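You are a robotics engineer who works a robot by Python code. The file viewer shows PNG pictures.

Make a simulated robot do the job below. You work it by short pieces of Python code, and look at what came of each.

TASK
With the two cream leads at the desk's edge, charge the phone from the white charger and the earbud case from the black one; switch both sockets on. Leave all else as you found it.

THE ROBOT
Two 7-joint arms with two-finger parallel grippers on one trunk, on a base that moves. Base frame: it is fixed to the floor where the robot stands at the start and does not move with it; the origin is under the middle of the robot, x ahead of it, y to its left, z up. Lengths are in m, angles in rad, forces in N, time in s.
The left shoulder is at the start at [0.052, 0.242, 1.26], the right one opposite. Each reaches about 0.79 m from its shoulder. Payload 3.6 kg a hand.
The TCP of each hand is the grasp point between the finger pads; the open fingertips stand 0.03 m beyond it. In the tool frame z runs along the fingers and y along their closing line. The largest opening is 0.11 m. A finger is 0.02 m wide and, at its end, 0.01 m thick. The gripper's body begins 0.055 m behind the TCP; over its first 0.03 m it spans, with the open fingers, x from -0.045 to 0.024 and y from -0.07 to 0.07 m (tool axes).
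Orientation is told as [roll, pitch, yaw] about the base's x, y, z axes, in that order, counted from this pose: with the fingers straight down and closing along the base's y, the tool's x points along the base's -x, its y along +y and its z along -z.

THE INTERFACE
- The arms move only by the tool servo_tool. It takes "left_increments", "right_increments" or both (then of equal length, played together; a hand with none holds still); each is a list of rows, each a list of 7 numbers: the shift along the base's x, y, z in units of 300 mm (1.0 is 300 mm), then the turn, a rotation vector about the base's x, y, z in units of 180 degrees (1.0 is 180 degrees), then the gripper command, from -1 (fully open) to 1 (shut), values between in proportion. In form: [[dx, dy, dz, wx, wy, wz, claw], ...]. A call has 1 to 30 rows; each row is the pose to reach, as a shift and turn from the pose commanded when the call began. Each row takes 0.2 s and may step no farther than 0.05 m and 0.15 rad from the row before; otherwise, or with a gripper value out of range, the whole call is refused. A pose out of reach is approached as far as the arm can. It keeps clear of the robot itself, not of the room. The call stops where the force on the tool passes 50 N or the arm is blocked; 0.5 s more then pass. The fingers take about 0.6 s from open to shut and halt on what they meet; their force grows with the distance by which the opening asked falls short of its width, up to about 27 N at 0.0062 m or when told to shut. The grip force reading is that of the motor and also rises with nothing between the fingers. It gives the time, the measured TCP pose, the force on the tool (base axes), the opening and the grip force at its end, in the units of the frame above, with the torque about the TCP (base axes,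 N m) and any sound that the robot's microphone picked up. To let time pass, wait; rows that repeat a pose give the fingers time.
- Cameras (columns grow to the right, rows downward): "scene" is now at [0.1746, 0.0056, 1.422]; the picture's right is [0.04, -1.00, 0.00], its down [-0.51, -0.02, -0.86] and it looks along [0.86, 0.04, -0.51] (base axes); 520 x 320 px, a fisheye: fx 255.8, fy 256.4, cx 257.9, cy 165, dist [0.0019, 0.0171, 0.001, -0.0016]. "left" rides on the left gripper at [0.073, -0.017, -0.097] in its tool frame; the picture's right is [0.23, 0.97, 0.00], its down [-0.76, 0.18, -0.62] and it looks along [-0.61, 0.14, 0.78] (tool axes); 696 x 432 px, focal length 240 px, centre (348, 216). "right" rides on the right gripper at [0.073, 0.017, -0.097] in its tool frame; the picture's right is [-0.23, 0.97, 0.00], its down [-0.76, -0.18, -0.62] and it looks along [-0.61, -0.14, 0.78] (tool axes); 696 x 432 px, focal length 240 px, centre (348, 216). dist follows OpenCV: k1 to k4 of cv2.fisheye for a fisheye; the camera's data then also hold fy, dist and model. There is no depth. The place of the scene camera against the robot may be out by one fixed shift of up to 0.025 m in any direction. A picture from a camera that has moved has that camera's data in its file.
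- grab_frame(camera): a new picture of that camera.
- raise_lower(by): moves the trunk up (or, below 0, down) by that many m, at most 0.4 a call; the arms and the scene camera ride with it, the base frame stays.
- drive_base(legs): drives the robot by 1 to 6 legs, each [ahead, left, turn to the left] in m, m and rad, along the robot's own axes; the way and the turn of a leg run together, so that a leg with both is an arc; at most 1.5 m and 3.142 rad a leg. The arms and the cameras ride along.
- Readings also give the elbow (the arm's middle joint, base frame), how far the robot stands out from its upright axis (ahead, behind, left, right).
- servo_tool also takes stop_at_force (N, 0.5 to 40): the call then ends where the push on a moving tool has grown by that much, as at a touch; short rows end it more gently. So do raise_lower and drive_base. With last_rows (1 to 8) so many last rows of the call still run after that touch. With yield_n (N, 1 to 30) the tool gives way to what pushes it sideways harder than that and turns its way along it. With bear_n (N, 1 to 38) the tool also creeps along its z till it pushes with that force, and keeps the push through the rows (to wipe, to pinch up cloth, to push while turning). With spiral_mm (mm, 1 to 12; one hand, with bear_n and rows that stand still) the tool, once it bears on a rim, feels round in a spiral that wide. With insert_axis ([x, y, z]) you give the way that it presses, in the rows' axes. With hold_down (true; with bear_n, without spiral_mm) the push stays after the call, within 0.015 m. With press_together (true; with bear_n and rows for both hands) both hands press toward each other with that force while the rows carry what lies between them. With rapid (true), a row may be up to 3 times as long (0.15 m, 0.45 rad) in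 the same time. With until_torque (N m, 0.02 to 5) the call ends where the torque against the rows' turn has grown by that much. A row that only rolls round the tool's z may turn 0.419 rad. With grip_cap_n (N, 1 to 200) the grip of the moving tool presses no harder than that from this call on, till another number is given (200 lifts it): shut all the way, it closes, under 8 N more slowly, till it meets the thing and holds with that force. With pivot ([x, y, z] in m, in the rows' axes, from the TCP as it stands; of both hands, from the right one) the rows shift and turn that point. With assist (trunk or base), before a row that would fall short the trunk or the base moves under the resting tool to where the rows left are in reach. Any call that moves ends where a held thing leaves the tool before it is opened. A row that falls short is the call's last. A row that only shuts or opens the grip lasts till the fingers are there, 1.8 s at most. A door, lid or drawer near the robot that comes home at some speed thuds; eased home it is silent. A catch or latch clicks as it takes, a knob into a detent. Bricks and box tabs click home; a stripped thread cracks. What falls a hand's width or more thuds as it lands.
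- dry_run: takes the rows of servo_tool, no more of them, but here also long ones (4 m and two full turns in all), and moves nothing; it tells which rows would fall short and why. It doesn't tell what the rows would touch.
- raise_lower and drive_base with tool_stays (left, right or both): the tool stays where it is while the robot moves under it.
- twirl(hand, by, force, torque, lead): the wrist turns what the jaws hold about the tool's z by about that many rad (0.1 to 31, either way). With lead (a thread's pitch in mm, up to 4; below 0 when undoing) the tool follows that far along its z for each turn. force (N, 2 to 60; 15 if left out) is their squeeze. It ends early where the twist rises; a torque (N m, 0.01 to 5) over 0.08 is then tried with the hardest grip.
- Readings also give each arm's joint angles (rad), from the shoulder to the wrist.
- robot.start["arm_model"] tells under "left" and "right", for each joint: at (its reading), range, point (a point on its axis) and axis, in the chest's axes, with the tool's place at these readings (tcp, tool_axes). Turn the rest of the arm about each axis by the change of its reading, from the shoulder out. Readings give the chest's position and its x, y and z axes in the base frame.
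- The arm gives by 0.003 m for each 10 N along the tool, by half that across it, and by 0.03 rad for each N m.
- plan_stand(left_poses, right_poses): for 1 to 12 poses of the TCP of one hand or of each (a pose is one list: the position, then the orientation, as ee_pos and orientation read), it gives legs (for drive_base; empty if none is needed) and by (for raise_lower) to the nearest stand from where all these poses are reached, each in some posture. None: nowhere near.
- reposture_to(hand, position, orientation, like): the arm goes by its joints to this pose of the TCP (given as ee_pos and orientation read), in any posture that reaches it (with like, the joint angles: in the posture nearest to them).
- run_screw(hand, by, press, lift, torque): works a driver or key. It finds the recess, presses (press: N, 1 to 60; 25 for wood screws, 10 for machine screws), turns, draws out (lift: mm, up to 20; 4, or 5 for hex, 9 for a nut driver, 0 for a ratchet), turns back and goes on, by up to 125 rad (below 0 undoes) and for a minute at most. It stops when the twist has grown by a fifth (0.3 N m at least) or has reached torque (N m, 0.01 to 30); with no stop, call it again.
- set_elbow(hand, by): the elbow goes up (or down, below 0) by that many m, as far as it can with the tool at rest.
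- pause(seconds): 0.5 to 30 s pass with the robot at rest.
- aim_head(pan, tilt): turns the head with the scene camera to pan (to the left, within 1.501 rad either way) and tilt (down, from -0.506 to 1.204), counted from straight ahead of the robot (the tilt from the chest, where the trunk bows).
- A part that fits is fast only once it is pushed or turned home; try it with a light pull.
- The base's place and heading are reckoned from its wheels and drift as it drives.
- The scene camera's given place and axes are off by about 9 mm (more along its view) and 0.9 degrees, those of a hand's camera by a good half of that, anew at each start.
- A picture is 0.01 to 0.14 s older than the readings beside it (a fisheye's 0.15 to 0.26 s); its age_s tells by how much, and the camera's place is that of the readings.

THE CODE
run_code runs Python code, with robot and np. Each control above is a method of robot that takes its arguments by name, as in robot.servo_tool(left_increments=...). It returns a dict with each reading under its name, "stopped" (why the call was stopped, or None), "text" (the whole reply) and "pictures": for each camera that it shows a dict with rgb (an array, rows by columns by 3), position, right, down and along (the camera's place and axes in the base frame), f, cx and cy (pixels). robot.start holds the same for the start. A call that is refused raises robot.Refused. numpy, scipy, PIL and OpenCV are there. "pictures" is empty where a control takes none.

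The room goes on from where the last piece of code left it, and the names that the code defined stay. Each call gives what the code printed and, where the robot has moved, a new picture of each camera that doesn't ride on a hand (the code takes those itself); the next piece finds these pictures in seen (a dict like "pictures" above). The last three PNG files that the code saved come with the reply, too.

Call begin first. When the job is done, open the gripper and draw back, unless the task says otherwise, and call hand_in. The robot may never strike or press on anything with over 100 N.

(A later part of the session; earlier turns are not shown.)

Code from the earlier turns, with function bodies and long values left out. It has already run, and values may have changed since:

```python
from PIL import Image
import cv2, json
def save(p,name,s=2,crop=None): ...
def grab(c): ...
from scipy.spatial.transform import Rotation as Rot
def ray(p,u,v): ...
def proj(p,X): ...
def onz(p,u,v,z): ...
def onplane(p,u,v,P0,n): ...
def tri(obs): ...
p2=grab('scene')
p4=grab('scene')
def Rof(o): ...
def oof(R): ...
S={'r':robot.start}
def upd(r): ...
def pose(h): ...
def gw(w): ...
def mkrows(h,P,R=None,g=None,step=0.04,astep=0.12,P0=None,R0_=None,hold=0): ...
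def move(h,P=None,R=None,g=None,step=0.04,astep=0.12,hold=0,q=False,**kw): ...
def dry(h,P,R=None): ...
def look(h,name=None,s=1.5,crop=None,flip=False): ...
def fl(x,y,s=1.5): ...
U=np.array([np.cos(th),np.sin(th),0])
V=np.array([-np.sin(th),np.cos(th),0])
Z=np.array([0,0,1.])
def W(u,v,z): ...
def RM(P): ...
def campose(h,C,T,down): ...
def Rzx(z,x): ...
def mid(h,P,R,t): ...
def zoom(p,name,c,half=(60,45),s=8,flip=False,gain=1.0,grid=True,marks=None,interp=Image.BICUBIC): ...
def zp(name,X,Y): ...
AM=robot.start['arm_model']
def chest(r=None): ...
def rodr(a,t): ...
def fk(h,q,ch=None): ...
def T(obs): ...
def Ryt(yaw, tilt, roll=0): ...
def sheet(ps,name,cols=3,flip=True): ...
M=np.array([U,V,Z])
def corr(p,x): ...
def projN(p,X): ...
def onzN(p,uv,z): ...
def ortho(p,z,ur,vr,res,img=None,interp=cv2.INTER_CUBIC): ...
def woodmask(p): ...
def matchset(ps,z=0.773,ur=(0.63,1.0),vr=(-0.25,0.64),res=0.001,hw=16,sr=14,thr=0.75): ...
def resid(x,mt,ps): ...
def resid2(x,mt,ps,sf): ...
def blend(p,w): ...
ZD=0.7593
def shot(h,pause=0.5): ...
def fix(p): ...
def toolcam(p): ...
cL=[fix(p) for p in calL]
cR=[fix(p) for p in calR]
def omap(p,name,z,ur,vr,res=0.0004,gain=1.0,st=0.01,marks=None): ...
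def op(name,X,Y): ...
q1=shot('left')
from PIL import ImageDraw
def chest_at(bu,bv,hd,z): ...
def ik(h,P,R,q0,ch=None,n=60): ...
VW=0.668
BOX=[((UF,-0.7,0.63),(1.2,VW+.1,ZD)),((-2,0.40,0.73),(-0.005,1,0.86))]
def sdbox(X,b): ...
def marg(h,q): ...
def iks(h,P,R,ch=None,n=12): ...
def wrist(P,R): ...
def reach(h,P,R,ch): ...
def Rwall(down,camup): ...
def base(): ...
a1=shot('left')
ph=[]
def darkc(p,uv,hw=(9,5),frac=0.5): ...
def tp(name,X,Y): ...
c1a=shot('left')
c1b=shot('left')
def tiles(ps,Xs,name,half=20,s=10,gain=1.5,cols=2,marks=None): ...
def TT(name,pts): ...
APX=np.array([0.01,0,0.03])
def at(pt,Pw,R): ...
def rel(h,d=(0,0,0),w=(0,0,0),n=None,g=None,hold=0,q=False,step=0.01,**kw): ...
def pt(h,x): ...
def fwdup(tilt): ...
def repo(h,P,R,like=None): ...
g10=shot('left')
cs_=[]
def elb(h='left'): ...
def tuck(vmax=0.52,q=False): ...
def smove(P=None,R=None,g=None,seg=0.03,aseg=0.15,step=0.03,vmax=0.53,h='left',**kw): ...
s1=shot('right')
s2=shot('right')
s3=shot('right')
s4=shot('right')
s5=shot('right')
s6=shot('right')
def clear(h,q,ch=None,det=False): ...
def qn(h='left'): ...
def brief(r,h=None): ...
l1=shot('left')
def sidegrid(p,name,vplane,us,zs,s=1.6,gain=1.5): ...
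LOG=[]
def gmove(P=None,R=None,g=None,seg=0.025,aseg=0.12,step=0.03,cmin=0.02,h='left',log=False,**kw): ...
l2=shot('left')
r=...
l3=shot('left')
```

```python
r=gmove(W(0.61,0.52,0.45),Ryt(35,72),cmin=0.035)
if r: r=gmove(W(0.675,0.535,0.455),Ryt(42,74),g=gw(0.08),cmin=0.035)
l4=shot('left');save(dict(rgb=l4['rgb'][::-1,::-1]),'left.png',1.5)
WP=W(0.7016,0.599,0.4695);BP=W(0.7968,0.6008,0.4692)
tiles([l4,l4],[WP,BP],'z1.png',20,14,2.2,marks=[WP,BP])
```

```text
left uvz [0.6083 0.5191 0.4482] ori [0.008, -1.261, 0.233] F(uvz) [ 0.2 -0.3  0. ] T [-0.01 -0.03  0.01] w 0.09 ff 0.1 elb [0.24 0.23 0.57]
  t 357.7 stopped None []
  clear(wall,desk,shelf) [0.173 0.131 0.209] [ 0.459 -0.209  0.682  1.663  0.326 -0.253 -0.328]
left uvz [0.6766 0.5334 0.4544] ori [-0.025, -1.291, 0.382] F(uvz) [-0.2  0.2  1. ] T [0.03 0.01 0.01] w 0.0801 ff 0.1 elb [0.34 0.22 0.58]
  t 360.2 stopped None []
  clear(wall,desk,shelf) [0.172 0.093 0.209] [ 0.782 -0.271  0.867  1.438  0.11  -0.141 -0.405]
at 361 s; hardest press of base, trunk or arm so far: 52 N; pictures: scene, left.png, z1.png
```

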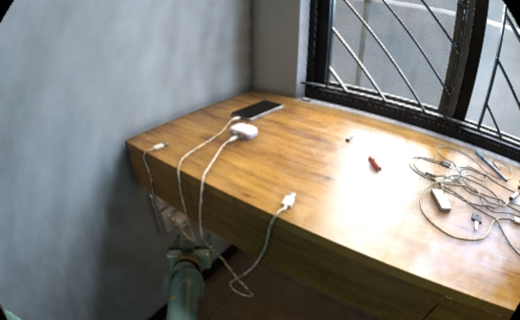

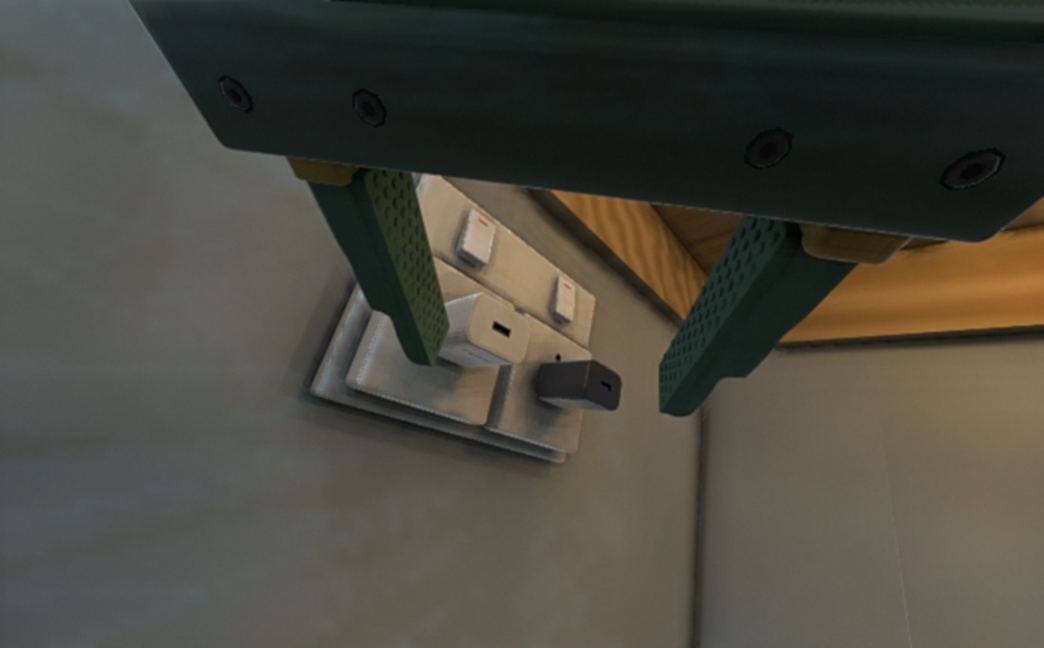

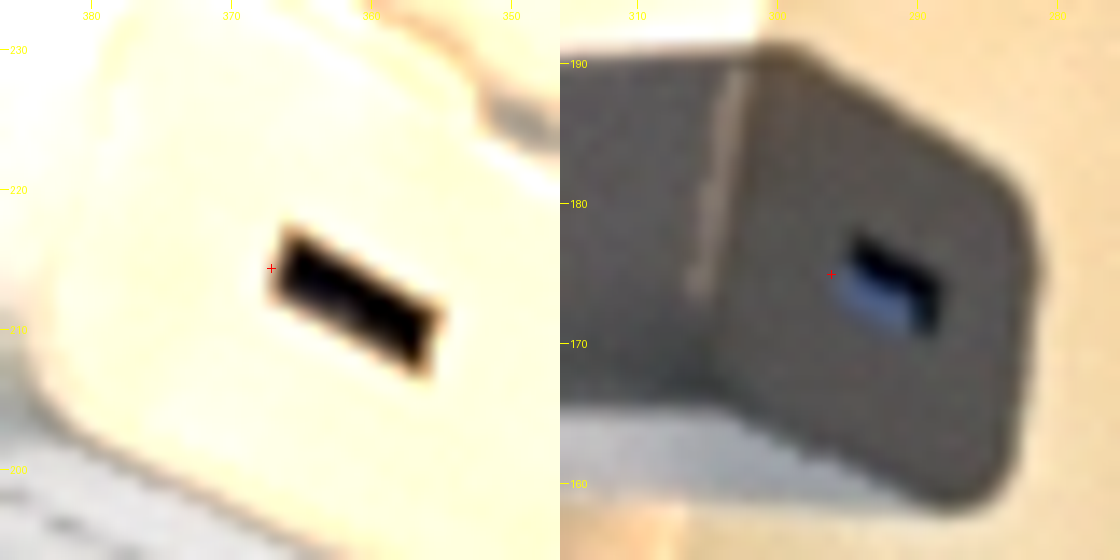

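```python
def hv(a): a=np.radians(a);return np.cos(a)*U+np.sin(a)*V
Rs=Rzx(hv(40)-0.05*Z,hv(-50))
r=gmove(W(0.676,0.54,0.452),Ryt(41,84),cmin=0.03)
if r: r=gmove(W(0.68,0.545,0.455),Rs,aseg=0.2,cmin=0.03)
if r: r=gmove(W(0.725,0.552,0.468),Rs,g=-1,cmin=0.03)
l5=shot('left');save(dict(rgb=l5['rgb'][::-1,::-1]),'left.png',1.5);print(RM(l5['position']))
def wallview(ps,name,Cs,half=(0.022,0.018),res=0.0001,gam=0.5,marks=True):
    ims=[]
    for p,C in zip(ps,Cs):
        us=np.arange(-half[0],half[0],res);zs=np.arange(half[1],-half[1],-res)
        X=C+us[None,:,None]*U+zs[:,None,None]*Z;uv,_=projN(p,X)
        a=cv2.remap(p['rgb'],uv[...,0].astype(np.float32),uv[...,1].astype(np.float32),cv2.INTER_CUBIC).astype(float)
        a=(255*(a/max(a.max(),1))**gam).astype(np.uint8);h_,w_=a.shape[:2]
        if marks: a[h_//2,:12]=a[h_//2,-12:]=a[:12,w_//2]=a[-12:,w_//2]=(255,0,0)
        ims.append(a)
    while len(ims)%2: ims.append(ims[0]*0)
    Image.fromarray(np.vstack([np.hstack(ims[i:i+2]) for i in range(0,len(ims),2)])).save(name);WV[name]=(ps,Cs,half,res,w_,h_)
WV={}
def wv(name,X,Y):
    ps,Cs,half,res,w_,h_=WV[name];k=int(Y//h_)*2+int(X//w_);Pw=Cs[k]+(-half[0]+(X%w_)*res)*U+(half[1]-(Y%h_)*res)*Z
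    return (ps[k],*proj(ps[k],Pw))
wallview([l5,l5,l4,l4],'z1.png',[WP,BP,WP,BP],gam=0.7)
```

```text
left uvz [0.6752 0.541  0.454 ] ori [0.059, -1.464, 0.287] F(uvz) [-0.4 -1.   0.5] T [ 0.02 -0.03  0.06] w 0.0801 ff 0.1 elb [0.31 0.25 0.57]
  t 362.1 stopped None []
  clear(wall,desk,shelf) [0.166 0.118 0.209] [ 0.698 -0.154  0.726  1.302  0.106  0.176 -0.415]
left uvz [0.6793 0.5473 0.456 ] ori [-1.524, 0.0, 1.889] F(uvz) [ 0.3 -0.7 -0.4] T [ 0.03 -0.01  0.03] w 0.0801 ff 0.2 elb [0.29 0.31 0.57]
  t 368.6 stopped None []
  clear(wall,desk,shelf) [0.158 0.124 0.209] [0.599 0.049 0.424 1.236 0.798 0.386 0.642]
left uvz [0.7253 0.5497 0.4678] ori [-1.519, 0.0, 1.897] F(uvz) [-0.3  0.1 -0.2] T [0.03 0.04 0.02] w 0.1097 ff 0.1 elb [0.33 0.31 0.58]
  t 370.0 stopped None []
  clear(wall,desk,shelf) [0.156 0.103 0.209] [0.75  0.051 0.45  1.115 0.792 0.368 0.581]
[0.7062 0.4434 0.4779]
at 370 s; hardest press of base, trunk or arm so far: 52 N; pictures: scene, left.png, z1.png
```

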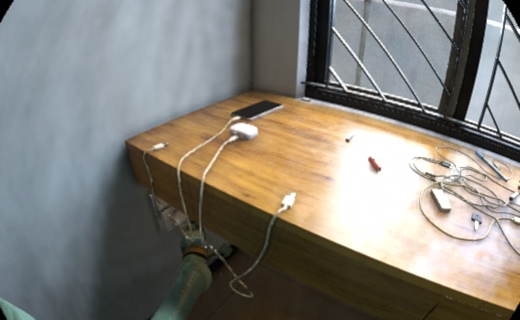

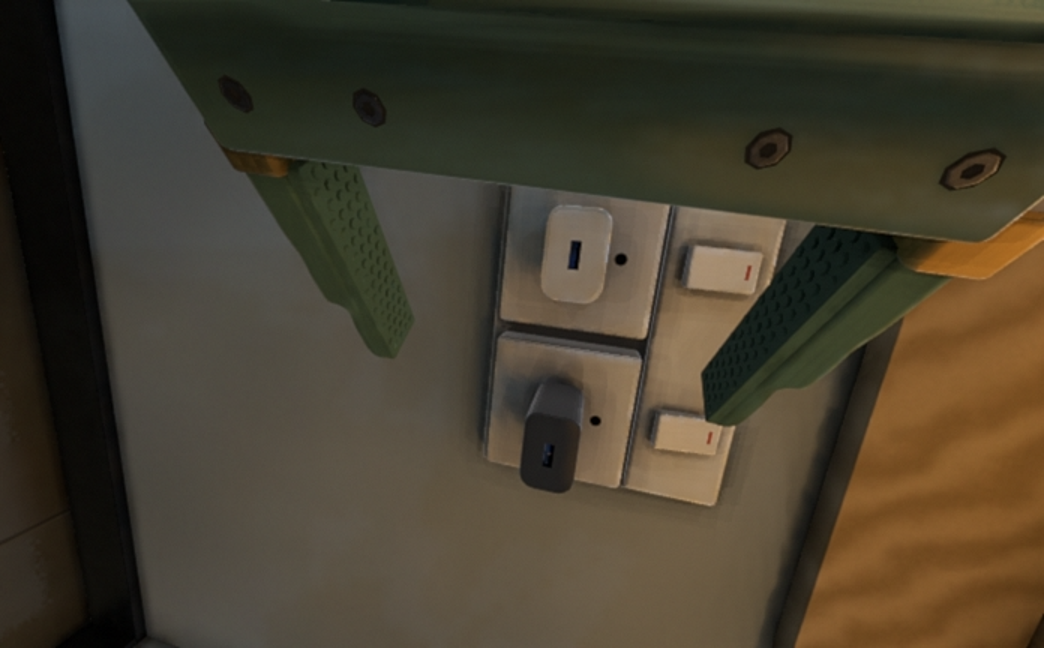

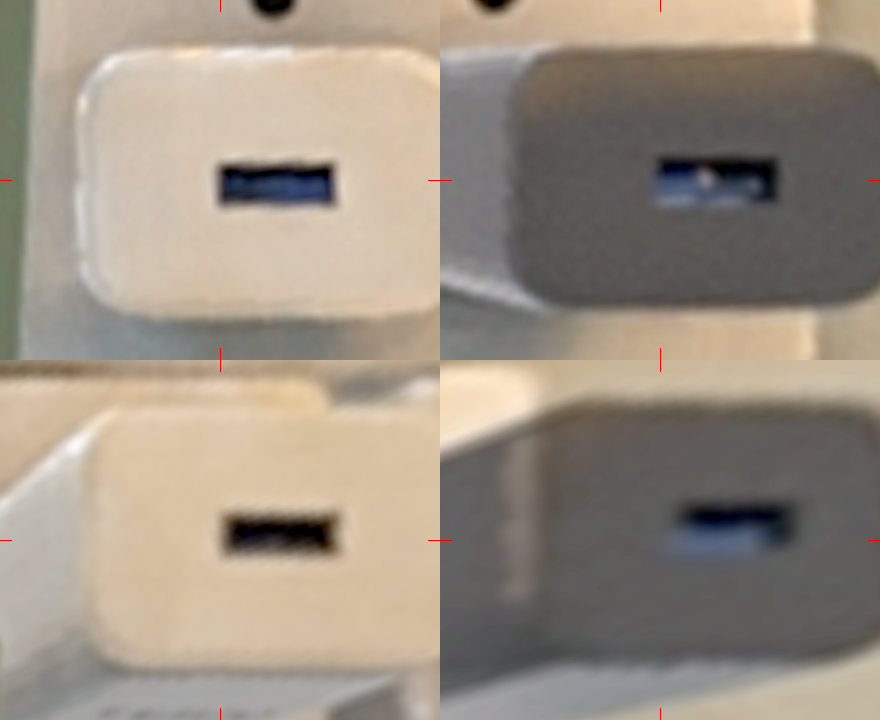

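```python
Rs2=Rzx(hv(33)-0.05*Z,hv(-57))
r=gmove(W(0.78,0.57,0.462),Rs2,cmin=0.03)
l6=shot('left');print(RM(l6['position']))
wallview([l6,l6,l5,l5,l4,l4],'z1.png',[WP+0.005*U,BP+0.005*U]*3,gam=0.7)
```

```text
left uvz [0.7793 0.5691 0.4617] ori [-1.529, -0.003, 1.774] F(uvz) [ 0.3 -0.1 -0.3] T [0.01 0.02 0.01] w 0.1097 ff 0.0 elb [0.38 0.38 0.61]
  t 372.6 stopped None []
  clear(wall,desk,shelf) [0.124 0.093 0.209] [0.935 0.291 0.12  0.71  0.714 0.511 0.892]
[0.7474 0.4658 0.4708]
at 373 s; hardest press of base, trunk or arm so far: 52 N; pictures: scene, z1.png
```

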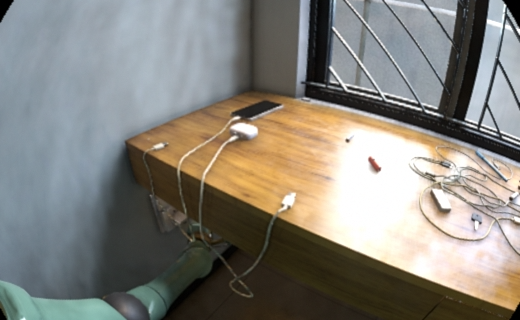

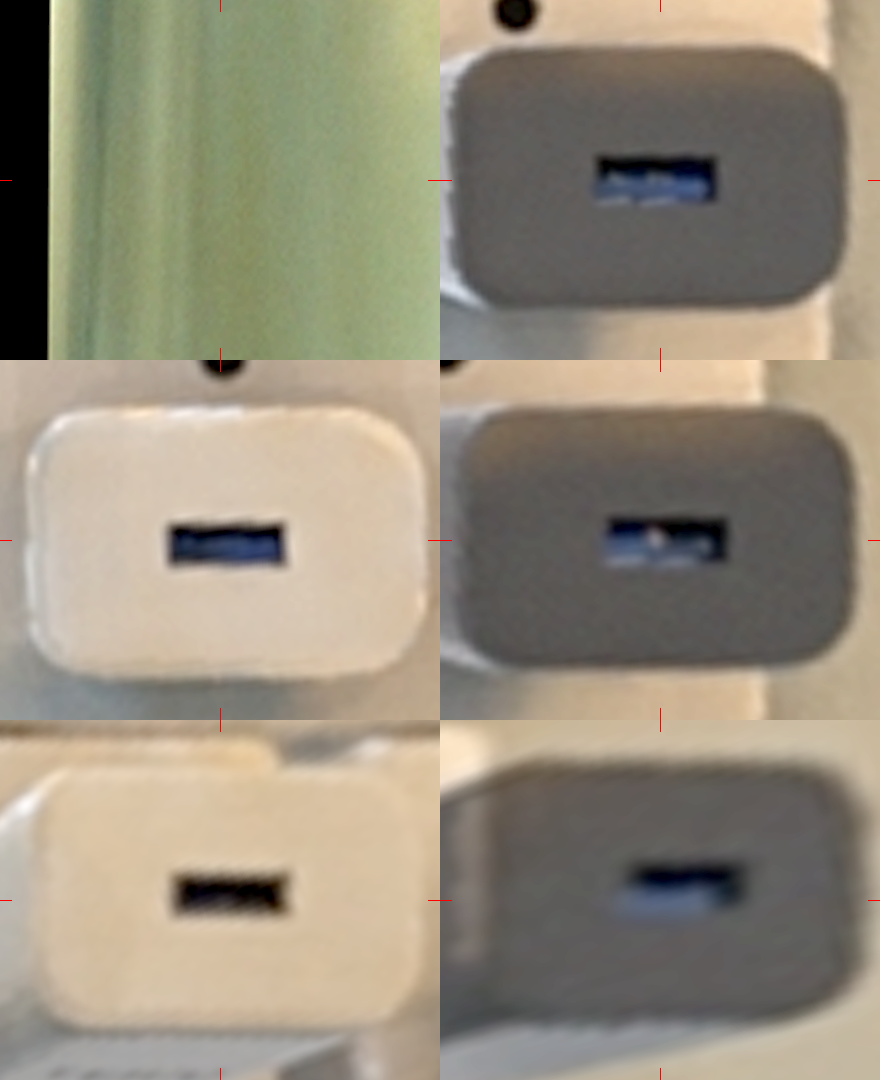

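```python
Bq=T([wv('z1.png',657,179),wv('z1.png',667,541),wv('z1.png',683,891)]);Wq=T([wv('z1.png',227,544),wv('z1.png',231,894),(l3,*fl(512.5,365))])
print(Bq,Wq)
r=gmove(W(0.725,0.552,0.463),Rs,cmin=0.03)
if r: r=gmove(W(0.68,0.545,0.455),Rs,g=gw(0.07),cmin=0.03)
if r: r=gmove(W(0.60,0.50,0.455),Rs,cmin=0.03)
if r: r=gmove(W(0.54,0.45,0.47),Ryt(25,80),aseg=0.2,cmin=0.03)
print(base())
```

```text
(array([0.8008, 0.5985, 0.4692]), [array([ 0.2, -0.3]), array([-0. ,  0.3]), array([-0. ,  0.1])]) (array([0.7071, 0.598 , 0.4691]), [array([0. , 0.3]), array([ 0. , -0.8]), array([-0.1,  0.5])])
left uvz [0.7248 0.5515 0.4629] ori [-1.523, 0.005, 1.891] F(uvz) [-0.2  0.3  0.2] T [-0.    0.01  0.01] w 0.1097 ff 0.0 elb [0.33 0.32 0.58]
  t 375.1 stopped None []
  clear(wall,desk,shelf) [0.153 0.11  0.209] [0.745 0.084 0.405 1.08  0.799 0.41  0.611]
left uvz [0.6809 0.5452 0.4539] ori [-1.521, 0.0, 1.896] F(uvz) [ 0.6 -0.3 -0.8] T [ 0.01 -0.02 -0.01] w 0.07 ff 0.1 elb [0.29 0.3  0.56]
  t 376.5 stopped None []
  clear(wall,desk,shelf) [0.16  0.123 0.209] [0.609 0.042 0.428 1.23  0.815 0.387 0.613]
left uvz [0.5994 0.4996 0.4562] ori [-1.52, -0.001, 1.893] F(uvz) [-0.1 -0.5 -0.4] T [ 0.03 -0.01  0.  ] w 0.07 ff 0.1 elb [0.21 0.26 0.57]
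  t 379.1 stopped None []
  clear(wall,desk,shelf) [0.205 0.156 0.198] [ 0.344 -0.108  0.431  1.55   0.819  0.37   0.59 ]
left uvz [0.5403 0.4494 0.4711] ori [0.009, -1.398, 0.054] F(uvz) [-0.2  0.6 -0.1] T [-0.02  0.02 -0.03] w 0.07 ff 0.1 elb [0.12 0.26 0.59]
  t 387.3 stopped None []
  clear(wall,desk,shelf) [0.225 0.192 0.148] [ 0.04  -0.105  0.375  1.871  0.932  0.056 -0.86 ]
(np.float64(0.04140703620673951), np.float64(0.04167562060214297), np.float64(0.41515313918570723))
at 387 s; hardest press of base, trunk or arm so far: 52 N; pictures: scene
```

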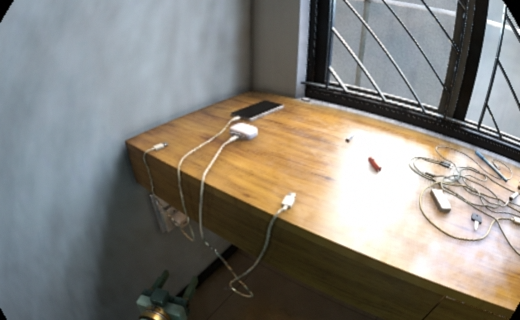

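```python
WP=W(*Wq[0]);BP=W(*Bq[0])
pool=cL+cR+ph+cs_+[q1,a1,c1a,c1b,s1,s2,s3,s4,s5,s6,g10]
for nm,X in (('A1',W(0.668,0.555,0.764)),('A2',W(0.672,0.245,0.764))):
    c=[]
    for p in pool:
        d=p['position']-X;u_,v_=proj(p,X)
        if (X-p['position'])@p['along']>0.03 and 8<u_<688 and 8<v_<245: c.append((round(float(d@U/np.linalg.norm(d)),2),round(float((X-p['position'])@p['along']),2),p))
    c.sort(key=lambda t:-t[0]);print(nm,[x[:2] for x in c])
    tiles([x[2] for x in c[:6]],X,nm+'.png',18,10,1.2,3)
```

```text
A1 [(0.74, 0.32), (0.73, 0.33), (0.59, 0.43), (0.59, 0.43), (0.47, 0.18), (0.27, 0.34), (0.25, 0.33), (0.08, 0.2), (0.02, 0.35), (0.02, 0.37), (0.02, 0.36), (-0.03, 0.35)]
A2 [(0.33, 0.22), (0.26, 0.26), (0.23, 0.17), (0.17, 0.24), (0.14, 0.22), (0.03, 0.24), (0.02, 0.22), (0.02, 0.23), (0.02, 0.23), (-0.04, 0.2), (-0.06, 0.25)]
at 387 s; hardest press of base, trunk or arm so far: 52 N; pictures: A1.png, A2.png
```

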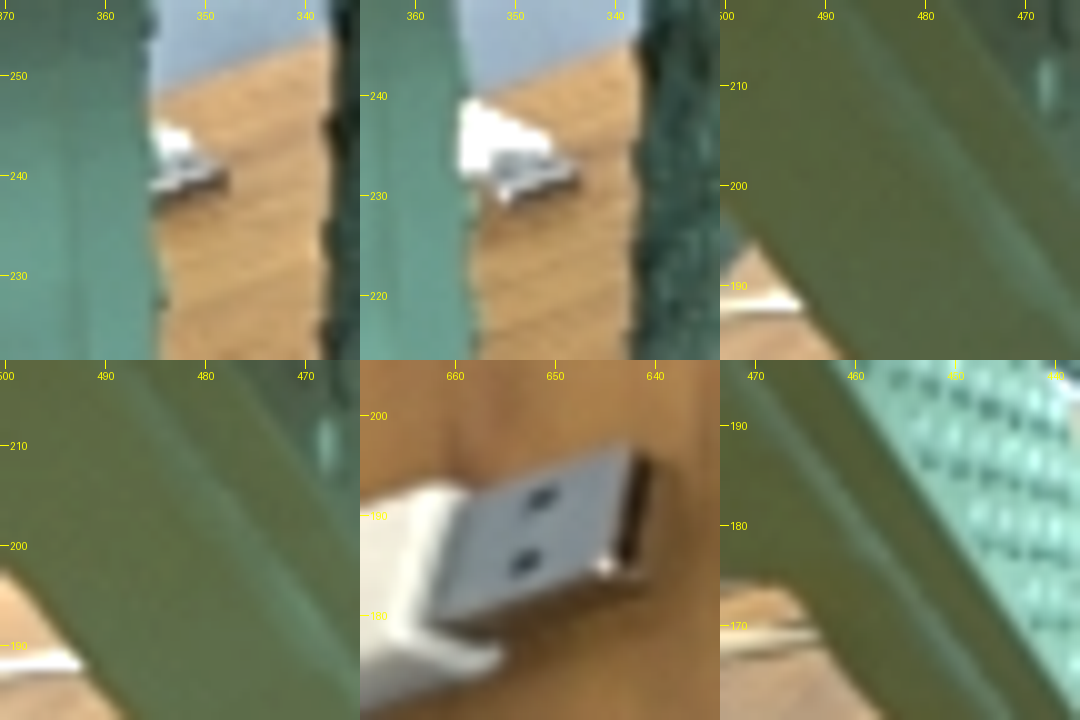

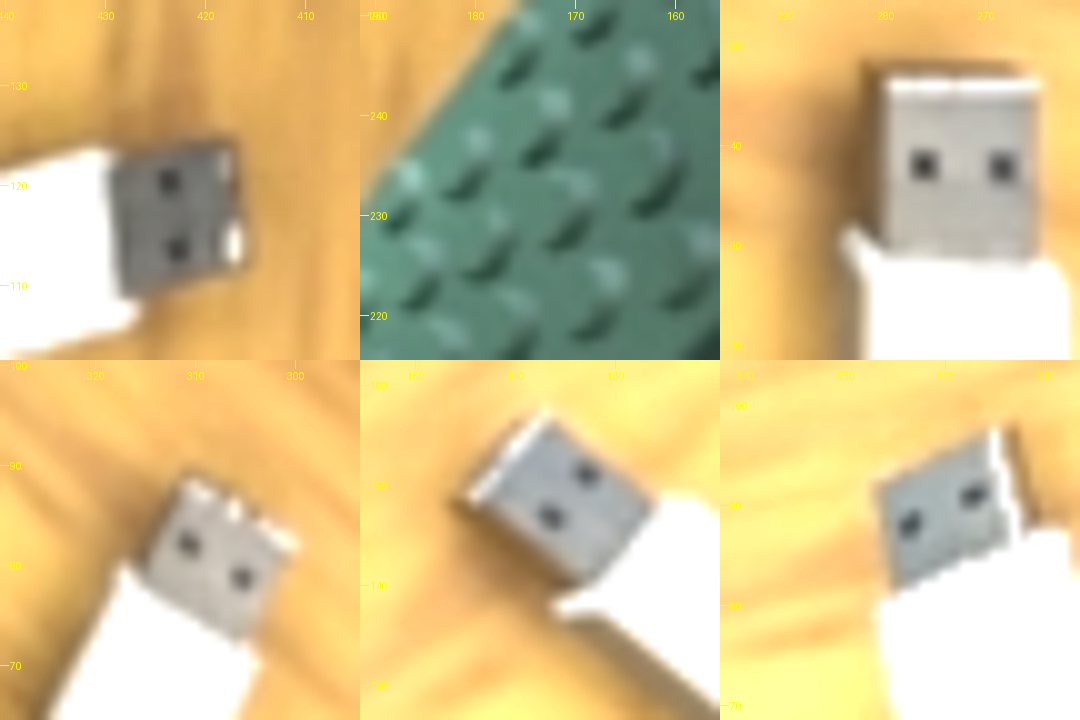

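```python
r=gmove(W(0.50,0.40,0.50),Ryt(5,80),cmin=0.03)
for by in (0.12,0.13):
    r=upd(robot.raise_lower(by=by));brief(r);print(np.round(clear('left',qn(),det=True),3),qn())
r=gmove(W(0.53,0.36,0.86),Ryt(0,75),cmin=0.03)
r=upd(robot.drive_base(legs=[[0.14,0.06,0]]));brief(r);print(base(),RM(r['chest position']),qn('right'))
for P,R in [(W(0.70,0.12,0.87),Ryt(100,35)),(W(0.69,0.235,0.81),Ryt(170,42))]:
    print(round(reach('right',P,R,chest()),3),ik('right',P,R,qn('right')));dry('right',P,R)
```

```text
GUARD predicted 2 3 [0.2007 0.224  0.0247] [0.064 0.351 0.631]
left uvz [0.5139 0.4163 0.4895] ori [-0.014, -1.395, -0.158] F(uvz) [ 0.  -0.3 -0.1] T [ 0.02  0.01 -0.02] w 0.07 ff 0.0 elb [0.06 0.35 0.63]
  t 388.7 stopped None []
left uvz [0.5149 0.4176 0.6099] ori [0.009, -1.404, -0.182] F(uvz) [ 0.4 -0.7  0.7] T [0.   0.   0.01] w 0.07 ff 0.0 elb [0.05 0.32 0.72]
right uvz [ 0.5274 -0.2497  0.9116] ori [0.011, -0.32, -0.291] F(uvz) [-0.4 -0.1 -0.5] T [-0.01  0.01  0.02] w 0.1092 ff 0.1 elb [ 0.31 -0.49  1.  ]
  t 390.6 stopped None []
[0.229 0.187 0.038] [-0.157  0.087  0.243  1.901  0.789 -0.014 -0.588]
left uvz [0.5153 0.417  0.7405] ori [0.007, -1.404, -0.18] F(uvz) [ 1.  -0.3  0.6] T [ 0.01  0.06 -0.04] w 0.07 ff 0.1 elb [0.06 0.31 0.83]
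right uvz [ 0.5273 -0.2491  1.0412] ori [0.009, -0.318, -0.291] F(uvz) [-0.5 -0.1  0. ] T [-0.01 -0.04 -0.01] w 0.1092 ff 0.1 elb [ 0.29 -0.47  1.14]
  t 392.8 stopped None []
[0.229 0.185 0.039] [-0.141  0.077  0.237  1.787  0.426 -0.082 -0.237]
left uvz [0.528  0.3611 0.858 ] ori [-0.014, -1.314, -0.364] F(uvz) [-0.4 -0.5  0.5] T [-0.02 -0.02  0.01] w 0.07 ff 0.1 elb [0.07 0.32 0.83]
  t 397.3 stopped None []
  clear(wall,desk,shelf) [0.255 0.211 0.037] [-0.099  0.12   0.218  2.22   0.569 -0.745  0.017]
left uvz [0.6621 0.423  0.8588] ori [-0.014, -1.316, -0.364] F(uvz) [-0.  -0.2 -0.2] T [-0.01 -0.02  0.  ] w 0.07 ff 0.0 elb [0.2  0.39 0.83]
right uvz [ 0.6595 -0.1878  1.0418] ori [0.009, -0.323, -0.289] F(uvz) [ 0.3  0.1 -0.6] T [ 0.02 -0.05 -0.01] w 0.1092 ff 0.0 elb [ 0.43 -0.41  1.14]
  t 399.4 stopped None []
(np.float64(0.1779841028563573), np.float64(0.104502962304509), np.float64(0.4724489186987896)) [0.2479 0.1019 1.1362] [ 1.761  1.138 -1.248  2.105  2.149 -1.998  1.525]
0.488 [ 1.2579  0.3248 -1.1505  1.4522  1.9276 -1.5277 -0.3391]
every row is in reach
0.676 None
right hand would fall short: row 9, 10 (row 9: the arm is stretched; short by 0.024 m and 0.14 rad; the last pose is in reach with the trunk moved by -0.15 m; with assist the robot looks for a place from which the rows are in reach)
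at 399 s; hardest press of base, trunk or arm so far: 52 N; pictures: scene
```

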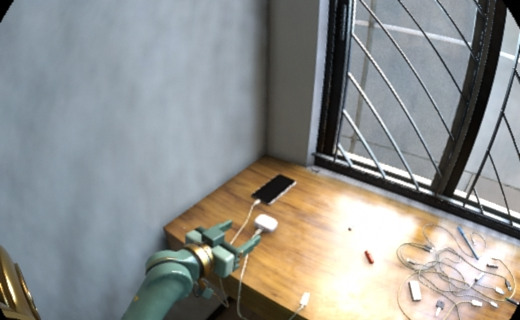

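```python
def links(h,q,ch=None):
    p,Rr,pts,axs=fk(h,q,ch)
    e1=pts[2]+axs[2]*((pts[3]-pts[2])@axs[2]);e2=pts[4]+axs[4]*((pts[3]-pts[4])@axs[4])
    return p,Rr,pts,axs,e1,e2
def armview(p,h,q,ch,name,s=2.4):
    _,_,pts,axs,e1,e2=links(h,q,ch);im=Image.fromarray(p['rgb']).resize((int(p['rgb'].shape[1]*s),int(p['rgb'].shape[0]*s)),Image.BICUBIC);d=ImageDraw.Draw(im)
    for a,b in ((pts[1],e1),(e2,pts[5]),(pts[5],pts[6])):
        for t in np.linspace(0,1,9):
            X=a+t*(b-a);n=np.cross(b-a,X-p['position']);n/=np.linalg.norm(n)
            for rr,col in ((0,(255,255,0)),(.04,(255,0,0)),(-.04,(255,0,0)),(.06,(0,0,255)),(-.06,(0,0,255))):
                x,y=(proj(p,X+rr*n)+.5)*s;d.ellipse([x-2,y-2,x+2,y+2],fill=col)
    x,y=proj(p,pts[3])*s;d.ellipse([x-4,y-4,x+4,y+4],fill=(255,0,255));im.save(name)
ch0=chest(robot.start)
armview(p2,'right',robot.start['right_joint angles'],ch0,'z1.png')
armview(p4,'left',robot.start['left_joint angles'],ch0,'z2.png')
_,_,pts,axs,e1,e2=links('left',[0,0,0,1.57,0,0,0]);print(RM(pts[1]),RM(e1),RM(pts[3]),RM(e2),RM(pts[5]))
```

```text
[0.2657 0.3434 1.1327] [0.2044 0.3432 0.8267] [0.233  0.3433 0.821 ] [0.2273 0.3433 0.7924] [0.5096 0.3448 0.7357]
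at 399 s; hardest press of base, trunk or arm so far: 52 N; pictures: z1.png, z2.png
```

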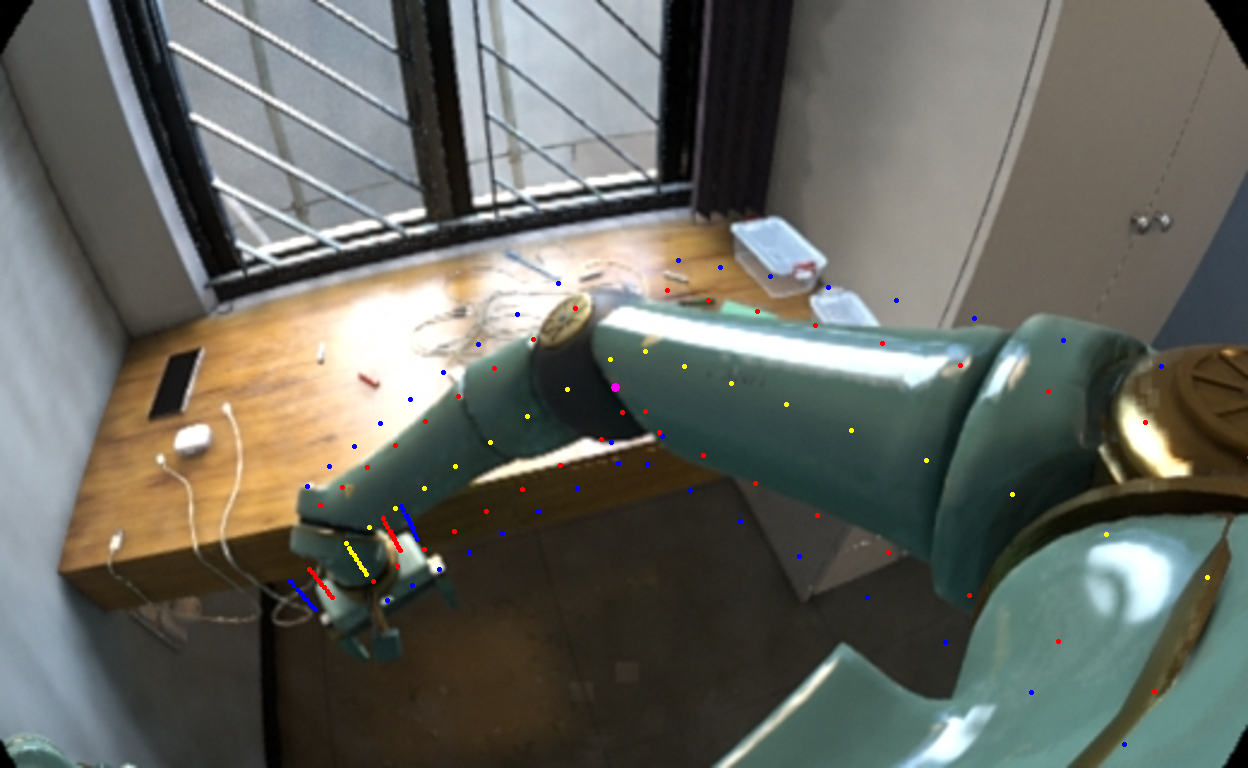

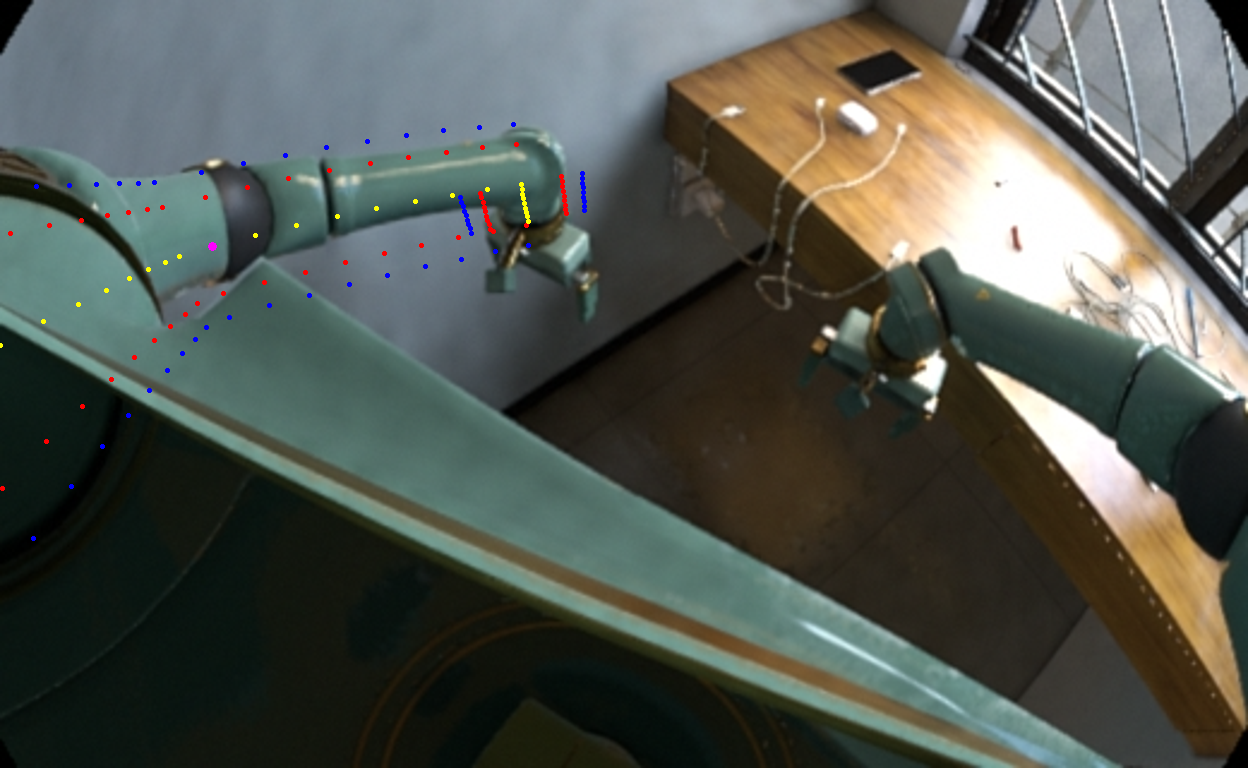

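```python
def clear(h,q,ch=None,det=False):
    p,Rr,pts,axs,e1,e2=links(h,q,ch);out=[]
    for a,b,rad in ((pts[1],e1,0.052),(pts[3],pts[3],0.055),(e1,e2,0.052),(e2,pts[5],0.046),(pts[5],pts[6],0.058)):
        X=(a+np.linspace(0,1,12)[:,None]*(b-a))@M.T
        out.append([VW-X[:,1].max()-rad]+[sdbox(X,bx).min()-rad for bx in BOX])
    out=np.array(out)
    return out.min(0) if det else out.min()
r=gmove(W(0.62,0.45,0.88),Ryt(0,75))
a2=[]
for (u,v,z,yaw,tilt) in [(0.68,0.10,0.90,60,25),(0.675,0.235,0.835,70,5),(0.70,0.22,0.825,110,30),(0.69,0.24,0.83,10,0)]:
    r=move('right',W(u,v,z),Ryt(yaw,tilt),step=0.03); a2.append(shot('right'))
tiles(a2,W(0.662,0.245,0.765),'z1.png',36,7,1.0)
omap(a2[1],'z2.png',ZD+0.008,(0.59,0.70),(0.20,0.29),0.00015)
```

```text
left uvz [0.6205 0.4505 0.8788] ori [0.012, -1.306, -0.389] F(uvz) [ 0.3 -0.3 -1. ] T [-0.01 -0.03 -0.04] w 0.07 ff 0.1 elb [0.16 0.42 0.85]
  t 401.4 stopped None []
  clear(wall,desk,shelf) [0.159 0.146 0.088] [-0.246  0.213  0.323  2.353  0.682 -0.759  0.063]
right uvz [0.6804 0.1005 0.9013] ori [0.001, -0.436, 0.672] F(uvz) [ 0.4  0.1 -0.1] T [ 0.01 -0.02  0.02] w 0.1092 ff 0.0 elb [ 0.55 -0.24  1.02]
  t 404.0 stopped None []
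right uvz [0.6802 0.2357 0.8341] ori [-0.002, -0.092, 0.847] F(uvz) [ 0.  -0.6  0.3] T [ 0.01 -0.04  0.02] w 0.1092 ff 0.0 elb [ 0.55 -0.04  1.04]
  t 406.7 stopped None []
right uvz [0.6981 0.2198 0.8249] ori [0.007, -0.52, 1.541] F(uvz) [-0.  -0.2 -0.1] T [0.01 0.03 0.01] w 0.1092 ff 0.1 elb [ 0.54 -0.09  0.99]
  t 409.0 stopped None []
right uvz [0.689  0.2375 0.8299] ori [-0.007, -0.004, -0.201] F(uvz) [0.7 0.6 0.1] T [-0.01 -0.03  0.  ] w 0.1092 ff 0.0 elb [ 0.54 -0.01  1.05]
  t 413.1 stopped None []
at 414 s; hardest press of base, trunk or arm so far: 52 N; pictures: scene, z1.png, z2.png
```

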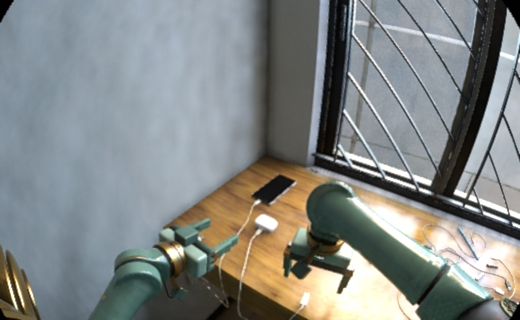

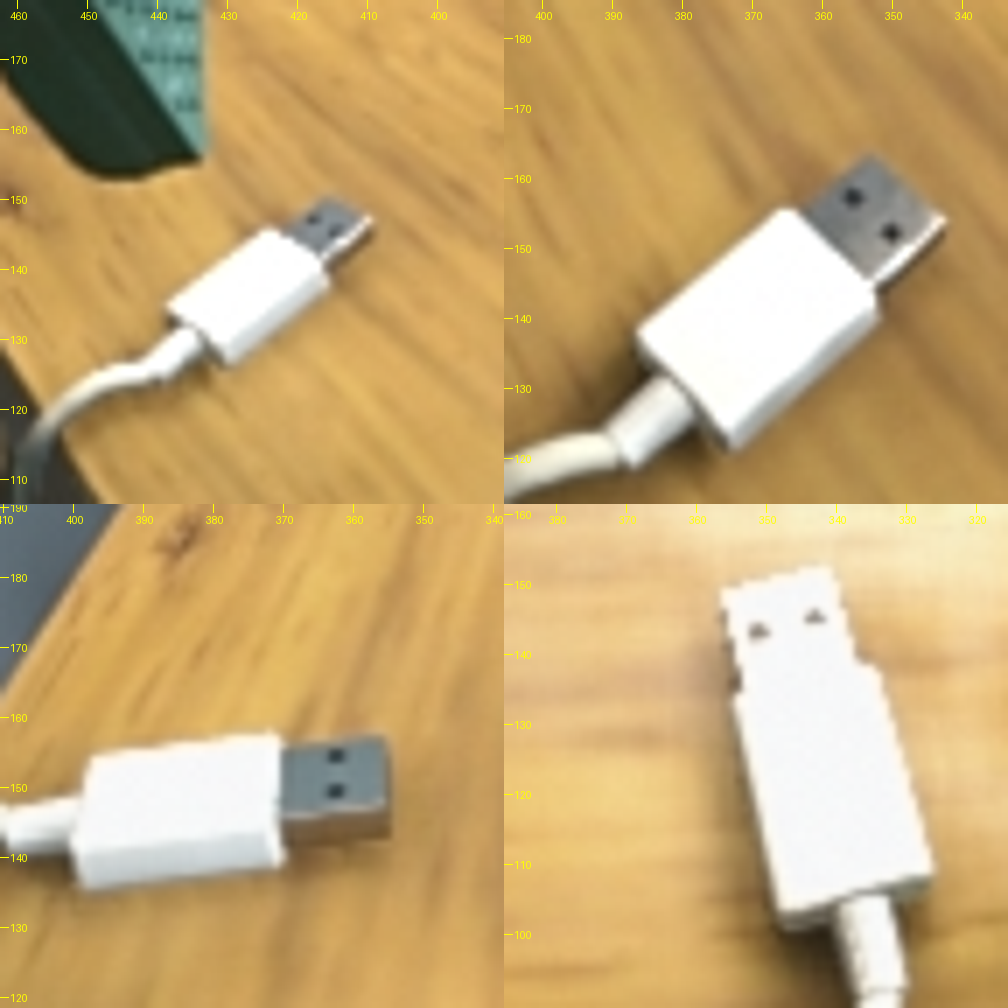

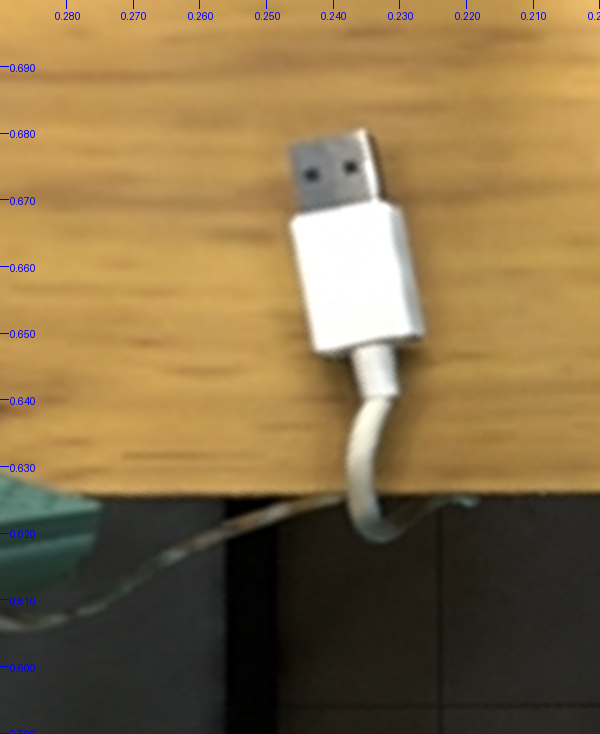

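```python
res_={}
for nm,pts in dict(hL=[(315,220),(853,197),(336,755),(758,631)],hR=[(335,231),(891,233),(336,791),(815,616)],RL=[(168,304),(635,332),(91,758),(781,917)],FL=[(272,228),(786,206),(278,733),(735,698)],TL=[(330,195),(871,154),(385,735),(721,591)]).items():
    res_[nm]=TT('z1.png',pts);print(nm,res_[nm])
for a,b in (('RL','FL'),('hL','hR')):
    d=res_[b][0]-res_[a][0];print(a,b,np.linalg.norm(d),np.degrees(np.arctan2(d[1],d[0])))
print('edge',RM(onz(a2[2],*zp('_',0,0),ZD))*0,[RM(onz(*tp('z1.png',*q_),ZD)) for q_ in [(0,345),(98,502),(2,690),(118,506)]])
```

```text
hL (array([0.6734, 0.2436, 0.7656]), [array([0.1, 0.8]), array([ 0.5, -1.1]), array([-1.1, -0.1]), array([-0.4, -0.6])])
hR (array([0.6746, 0.2378, 0.7658]), [array([-0.1,  0.7]), array([ 0.5, -0.9]), array([-0.9,  0.1]), array([-0.4, -0.7])])
RL (array([0.6465, 0.2426, 0.7666]), [array([0.3, 0.4]), array([ 0.7, -1.1]), array([-1.4,  0.2]), array([-0.6, -0.1])])
FL (array([0.6666, 0.2462, 0.7667]), [array([0.3, 0.6]), array([ 0.5, -1.1]), array([-1.1, -0.1]), array([-0.4, -0.2])])
TL (array([0.678 , 0.2472, 0.7655]), [array([0.2, 0.6]), array([ 0.4, -0.9]), array([-1. , -0.1]), array([-0.4, -0.4])])
RL FL 0.020397244571795013 10.175462455115294
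hL hR 0.005953592593268466 -79.00710912240706
edge [0. 0. 0.] [array([0.6243, 0.2632, 0.7593]), array([0.6244, 0.2197, 0.7593]), array([0.6238, 0.2654, 0.7593]), array([0.6233, 0.3117, 0.7593])]
at 414 s; hardest press of base, trunk or arm so far: 52 N; pictures: none, as the robot has not moved
```

```python
r=move('right',W(0.70,0.08,0.86),Ryt(80,35),step=0.03)
TA=82;FW,UP=fwdup(TA);TIPA=APX+0.0165*FW+0.0032*UP
def Rplug(hd,roll,pitch=0):
    # tool rotation for a plug heading hd (deg from U), rolled about its own axis
    R=Ryt(hd,TA);ax=R@FW
    R=Rot.from_rotvec(ax*np.radians(roll)).as_matrix()@R
    return Rot.from_rotvec(-hv(hd+90)*np.radians(pitch)).as_matrix()@R
def sim(way,q,verbose=True):
    out=[];prev=None
    for wp in way:
        wp=np.array(wp,float)
        if prev is None: steps=[wp]
        else: steps=[prev+(wp-prev)*t for t in np.linspace(0,1,21)[1:]]
        cm=np.ones(3);mm=9
        for s in steps:
            ch=chest_at(s[5],s[6],0,s[7]);R=Rplug(s[3],s[4]);q2=ik('left',at(TIPA,W(*s[:3]),R),R,q,ch)
            if q2 is None: print('  FAIL at',s,q);return None
            q=q2;cm=np.minimum(cm,clear('left',q,ch,True));mm=min(mm,marg('left',q))
        if verbose:print('  ',wp,np.round(q,2),'elb',np.round(RM(fk('left',q,ch)[2][3]),2),np.round(cm,3),round(mm,2))
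        prev=wp
    return q
b=base()
for sg in (1,-1):
    print('sense',sg)
    way=[(0.679,0.2416,0.763,10.5,0,b[0],b[1],1.136),(0.58,0.24,0.79,10,0,b[0],b[1],1.136),(0.57,0.24,0.54,10,0,b[0],b[1],0.8864),(0.57,0.24,0.50,10,180*sg,b[0],b[1],0.8864),(0.76,0.30,0.46,15,180*sg,b[0],b[1],0.8864),(0.76,0.32,0.46,20,180*sg,0.27,b[1],0.8864),(0.82,0.48,0.465,70,180*sg,0.27,b[1],0.8864),(0.80,0.61,0.469,90,180*sg,0.27,b[1],0.8864)]
    sim(way,qn())
zoom(l1,'z1.png',fl(592,355),(30,30),12,True,1.3)
```

```text
right uvz [0.6992 0.082  0.8596] ori [-0.001, -0.612, 1.021] F(uvz) [0.1 0.  0.4] T [ 0.    0.02 -0.01] w 0.1092 ff 0.0 elb [ 0.52 -0.26  0.99]
  t 416.4 stopped None []
sense 1
  FAIL at [ 0.679   0.2416  0.763  10.5     0.      0.1778  0.1043  1.136 ] [-0.241  0.201  0.323  2.358  0.67  -0.77   0.07 ]
sense -1
  FAIL at [ 0.679   0.2416  0.763  10.5     0.      0.1778  0.1043  1.136 ] [-0.241  0.201  0.323  2.358  0.67  -0.77   0.07 ]
at 416 s; hardest press of base, trunk or arm so far: 52 N; pictures: scene, z1.png
```

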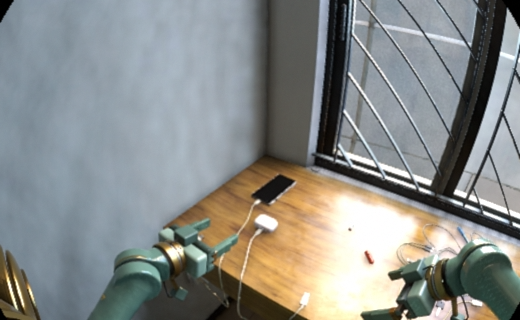

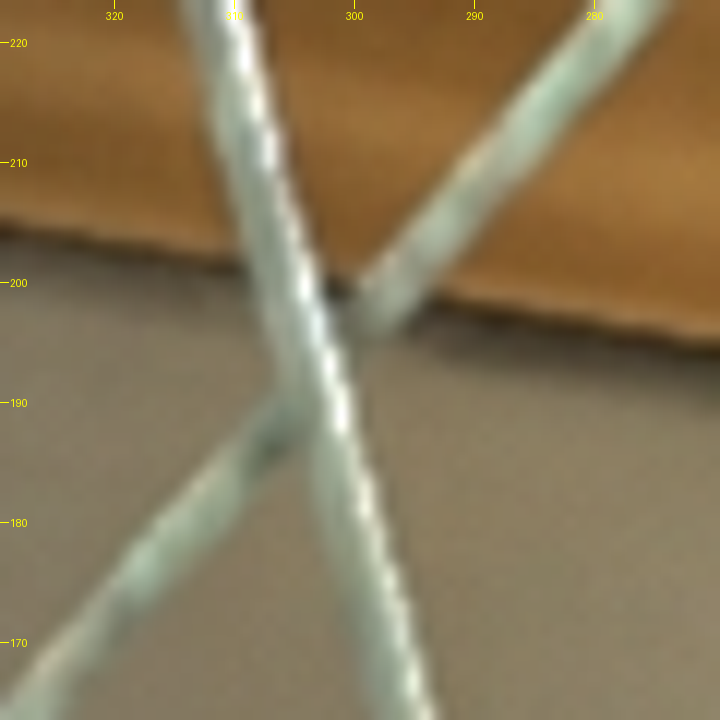

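```python
def ik(h,P,R,q0,ch=None,n=80):
    q=np.array(q0,float);rg=np.array(AM[h]['range']);lo,hi=rg[:,0]+0.01,rg[:,1]-0.01
    for i in range(n):
        p,Rr,pts,axs=fk(h,q,ch);e=np.r_[P-p,0.2*Rot.from_matrix(R@Rr.T).as_rotvec()]
        if np.linalg.norm(e)<3e-4: return q
        J=np.vstack([np.cross(axs,p-pts).T,0.2*axs.T])
        for k in range(3):
            dq=J.T@np.linalg.solve(J@J.T+1e-5*np.eye(6),e);bad=((q<=lo)&(dq<0))|((q>=hi)&(dq>0))
            if not bad.any():break
            J[:,bad]=0
        q=np.clip(q+dq*min(1,0.25/max(np.abs(dq).max(),1e-9)),lo,hi)
    return None
for sg in (1,-1):
    print('sense',sg)
    way=[(0.67,0.44,0.87,0,0,b[0],b[1],1.136),(0.679,0.2416,0.763,10.5,0,b[0],b[1],1.136),(0.58,0.24,0.79,10,0,b[0],b[1],1.136),(0.57,0.24,0.54,10,0,b[0],b[1],0.8864),(0.57,0.24,0.50,10,180*sg,b[0],b[1],0.8864),(0.76,0.30,0.46,15,180*sg,b[0],b[1],0.8864),(0.76,0.32,0.46,20,180*sg,0.27,b[1],0.8864),(0.82,0.48,0.465,70,180*sg,0.27,b[1],0.8864),(0.80,0.61,0.469,90,180*sg,0.27,b[1],0.8864)]
    sim(way,qn())
```

```text
sense 1
   [0.67   0.44   0.87   0.     0.     0.1778 0.1043 1.136 ] [-0.25  0.17  0.27  2.3   0.62 -0.54 -0.06] elb [0.16 0.41 0.84] [0.17  0.132 0.084] 0.21
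   [ 0.679   0.2416  0.763  10.5     0.      0.1778  0.1043  1.136 ] [-0.24 -0.36 -0.19  1.85 -1.76 -0.3   1.53] elb [0.17 0.23 0.86] [0.182 0.063 0.085] 0.01
   [ 0.58    0.24    0.79   10.      0.      0.1778  0.1043  1.136 ] [-0.56 -0.22 -0.38  2.1  -1.85 -0.43  1.71] elb [0.08 0.27 0.89] [0.27  0.068 0.093] 0.05
   [ 0.57    0.24    0.54   10.      0.      0.1778  0.1043  0.8864] [-0.52  0.04 -0.57  2.16 -2.08 -0.82  2.18] elb [0.12 0.34 0.7 ] [0.259 0.16  0.06 ] 0.2
   [  0.57     0.24     0.5     10.     180.       0.1778   0.1043   0.8864] [-0.41 -0.3  -0.18  1.7  -2.85 -1.13 -0.01] elb [0.16 0.25 0.68] [0.27  0.176 0.075] 0.01
   [  0.76     0.3      0.46    15.     180.       0.1778   0.1043   0.8864] [ 0.16 -0.32  0.04  1.44 -2.83 -0.82 -0.14] elb [0.3  0.25 0.59] [0.27  0.144 0.16 ] 0.01
   [  0.76     0.32     0.46    20.     180.       0.27     0.1043   0.8864] [-0.07 -0.34  0.04  1.55 -2.78 -0.99 -0.07] elb [0.33 0.24 0.62] [0.27  0.135 0.285] 0.03
   [  0.82     0.48     0.465   70.     180.       0.27     0.1043   0.8864] [ 0.53 -0.39  0.32  1.2  -1.95 -1.43 -0.58] elb [0.5  0.24 0.58] [0.27  0.075 0.318] 0.01
   [  0.8      0.61     0.469   90.     180.       0.27     0.1043   0.8864] [ 0.78 -0.23  0.6   1.02 -1.79 -1.53 -0.6 ] elb [0.57 0.29 0.58] [0.179 0.015 0.431] 0.02
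sense -1
   [0.67   0.44   0.87   0.     0.     0.1778 0.1043 1.136 ] [-0.25  0.17  0.27  2.3   0.62 -0.54 -0.06] elb [0.16 0.41 0.84] [0.17  0.132 0.084] 0.21
   [ 0.679   0.2416  0.763  10.5     0.      0.1778  0.1043  1.136 ] [-0.24 -0.36 -0.19  1.85 -1.76 -0.3   1.53] elb [0.17 0.23 0.86] [0.182 0.063 0.085] 0.01
   [ 0.58    0.24    0.79   10.      0.      0.1778  0.1043  1.136 ] [-0.56 -0.22 -0.38  2.1  -1.85 -0.43  1.71] elb [0.08 0.27 0.89] [0.27  0.068 0.093] 0.05
   [ 0.57    0.24    0.54   10.      0.      0.1778  0.1043  0.8864] [-0.52  0.04 -0.57  2.16 -2.08 -0.82  2.18] elb [0.12 0.34 0.7 ] [0.259 0.16  0.06 ] 0.2
  FAIL at [  0.57     0.24     0.528   10.     -54.       0.1778   0.1043   0.8864] [-0.4011  0.2595 -0.6433  2.1185 -1.906  -0.9568  2.992 ]
at 416 s; hardest press of base, trunk or arm so far: 52 N; pictures: none, as the robot has not moved
```

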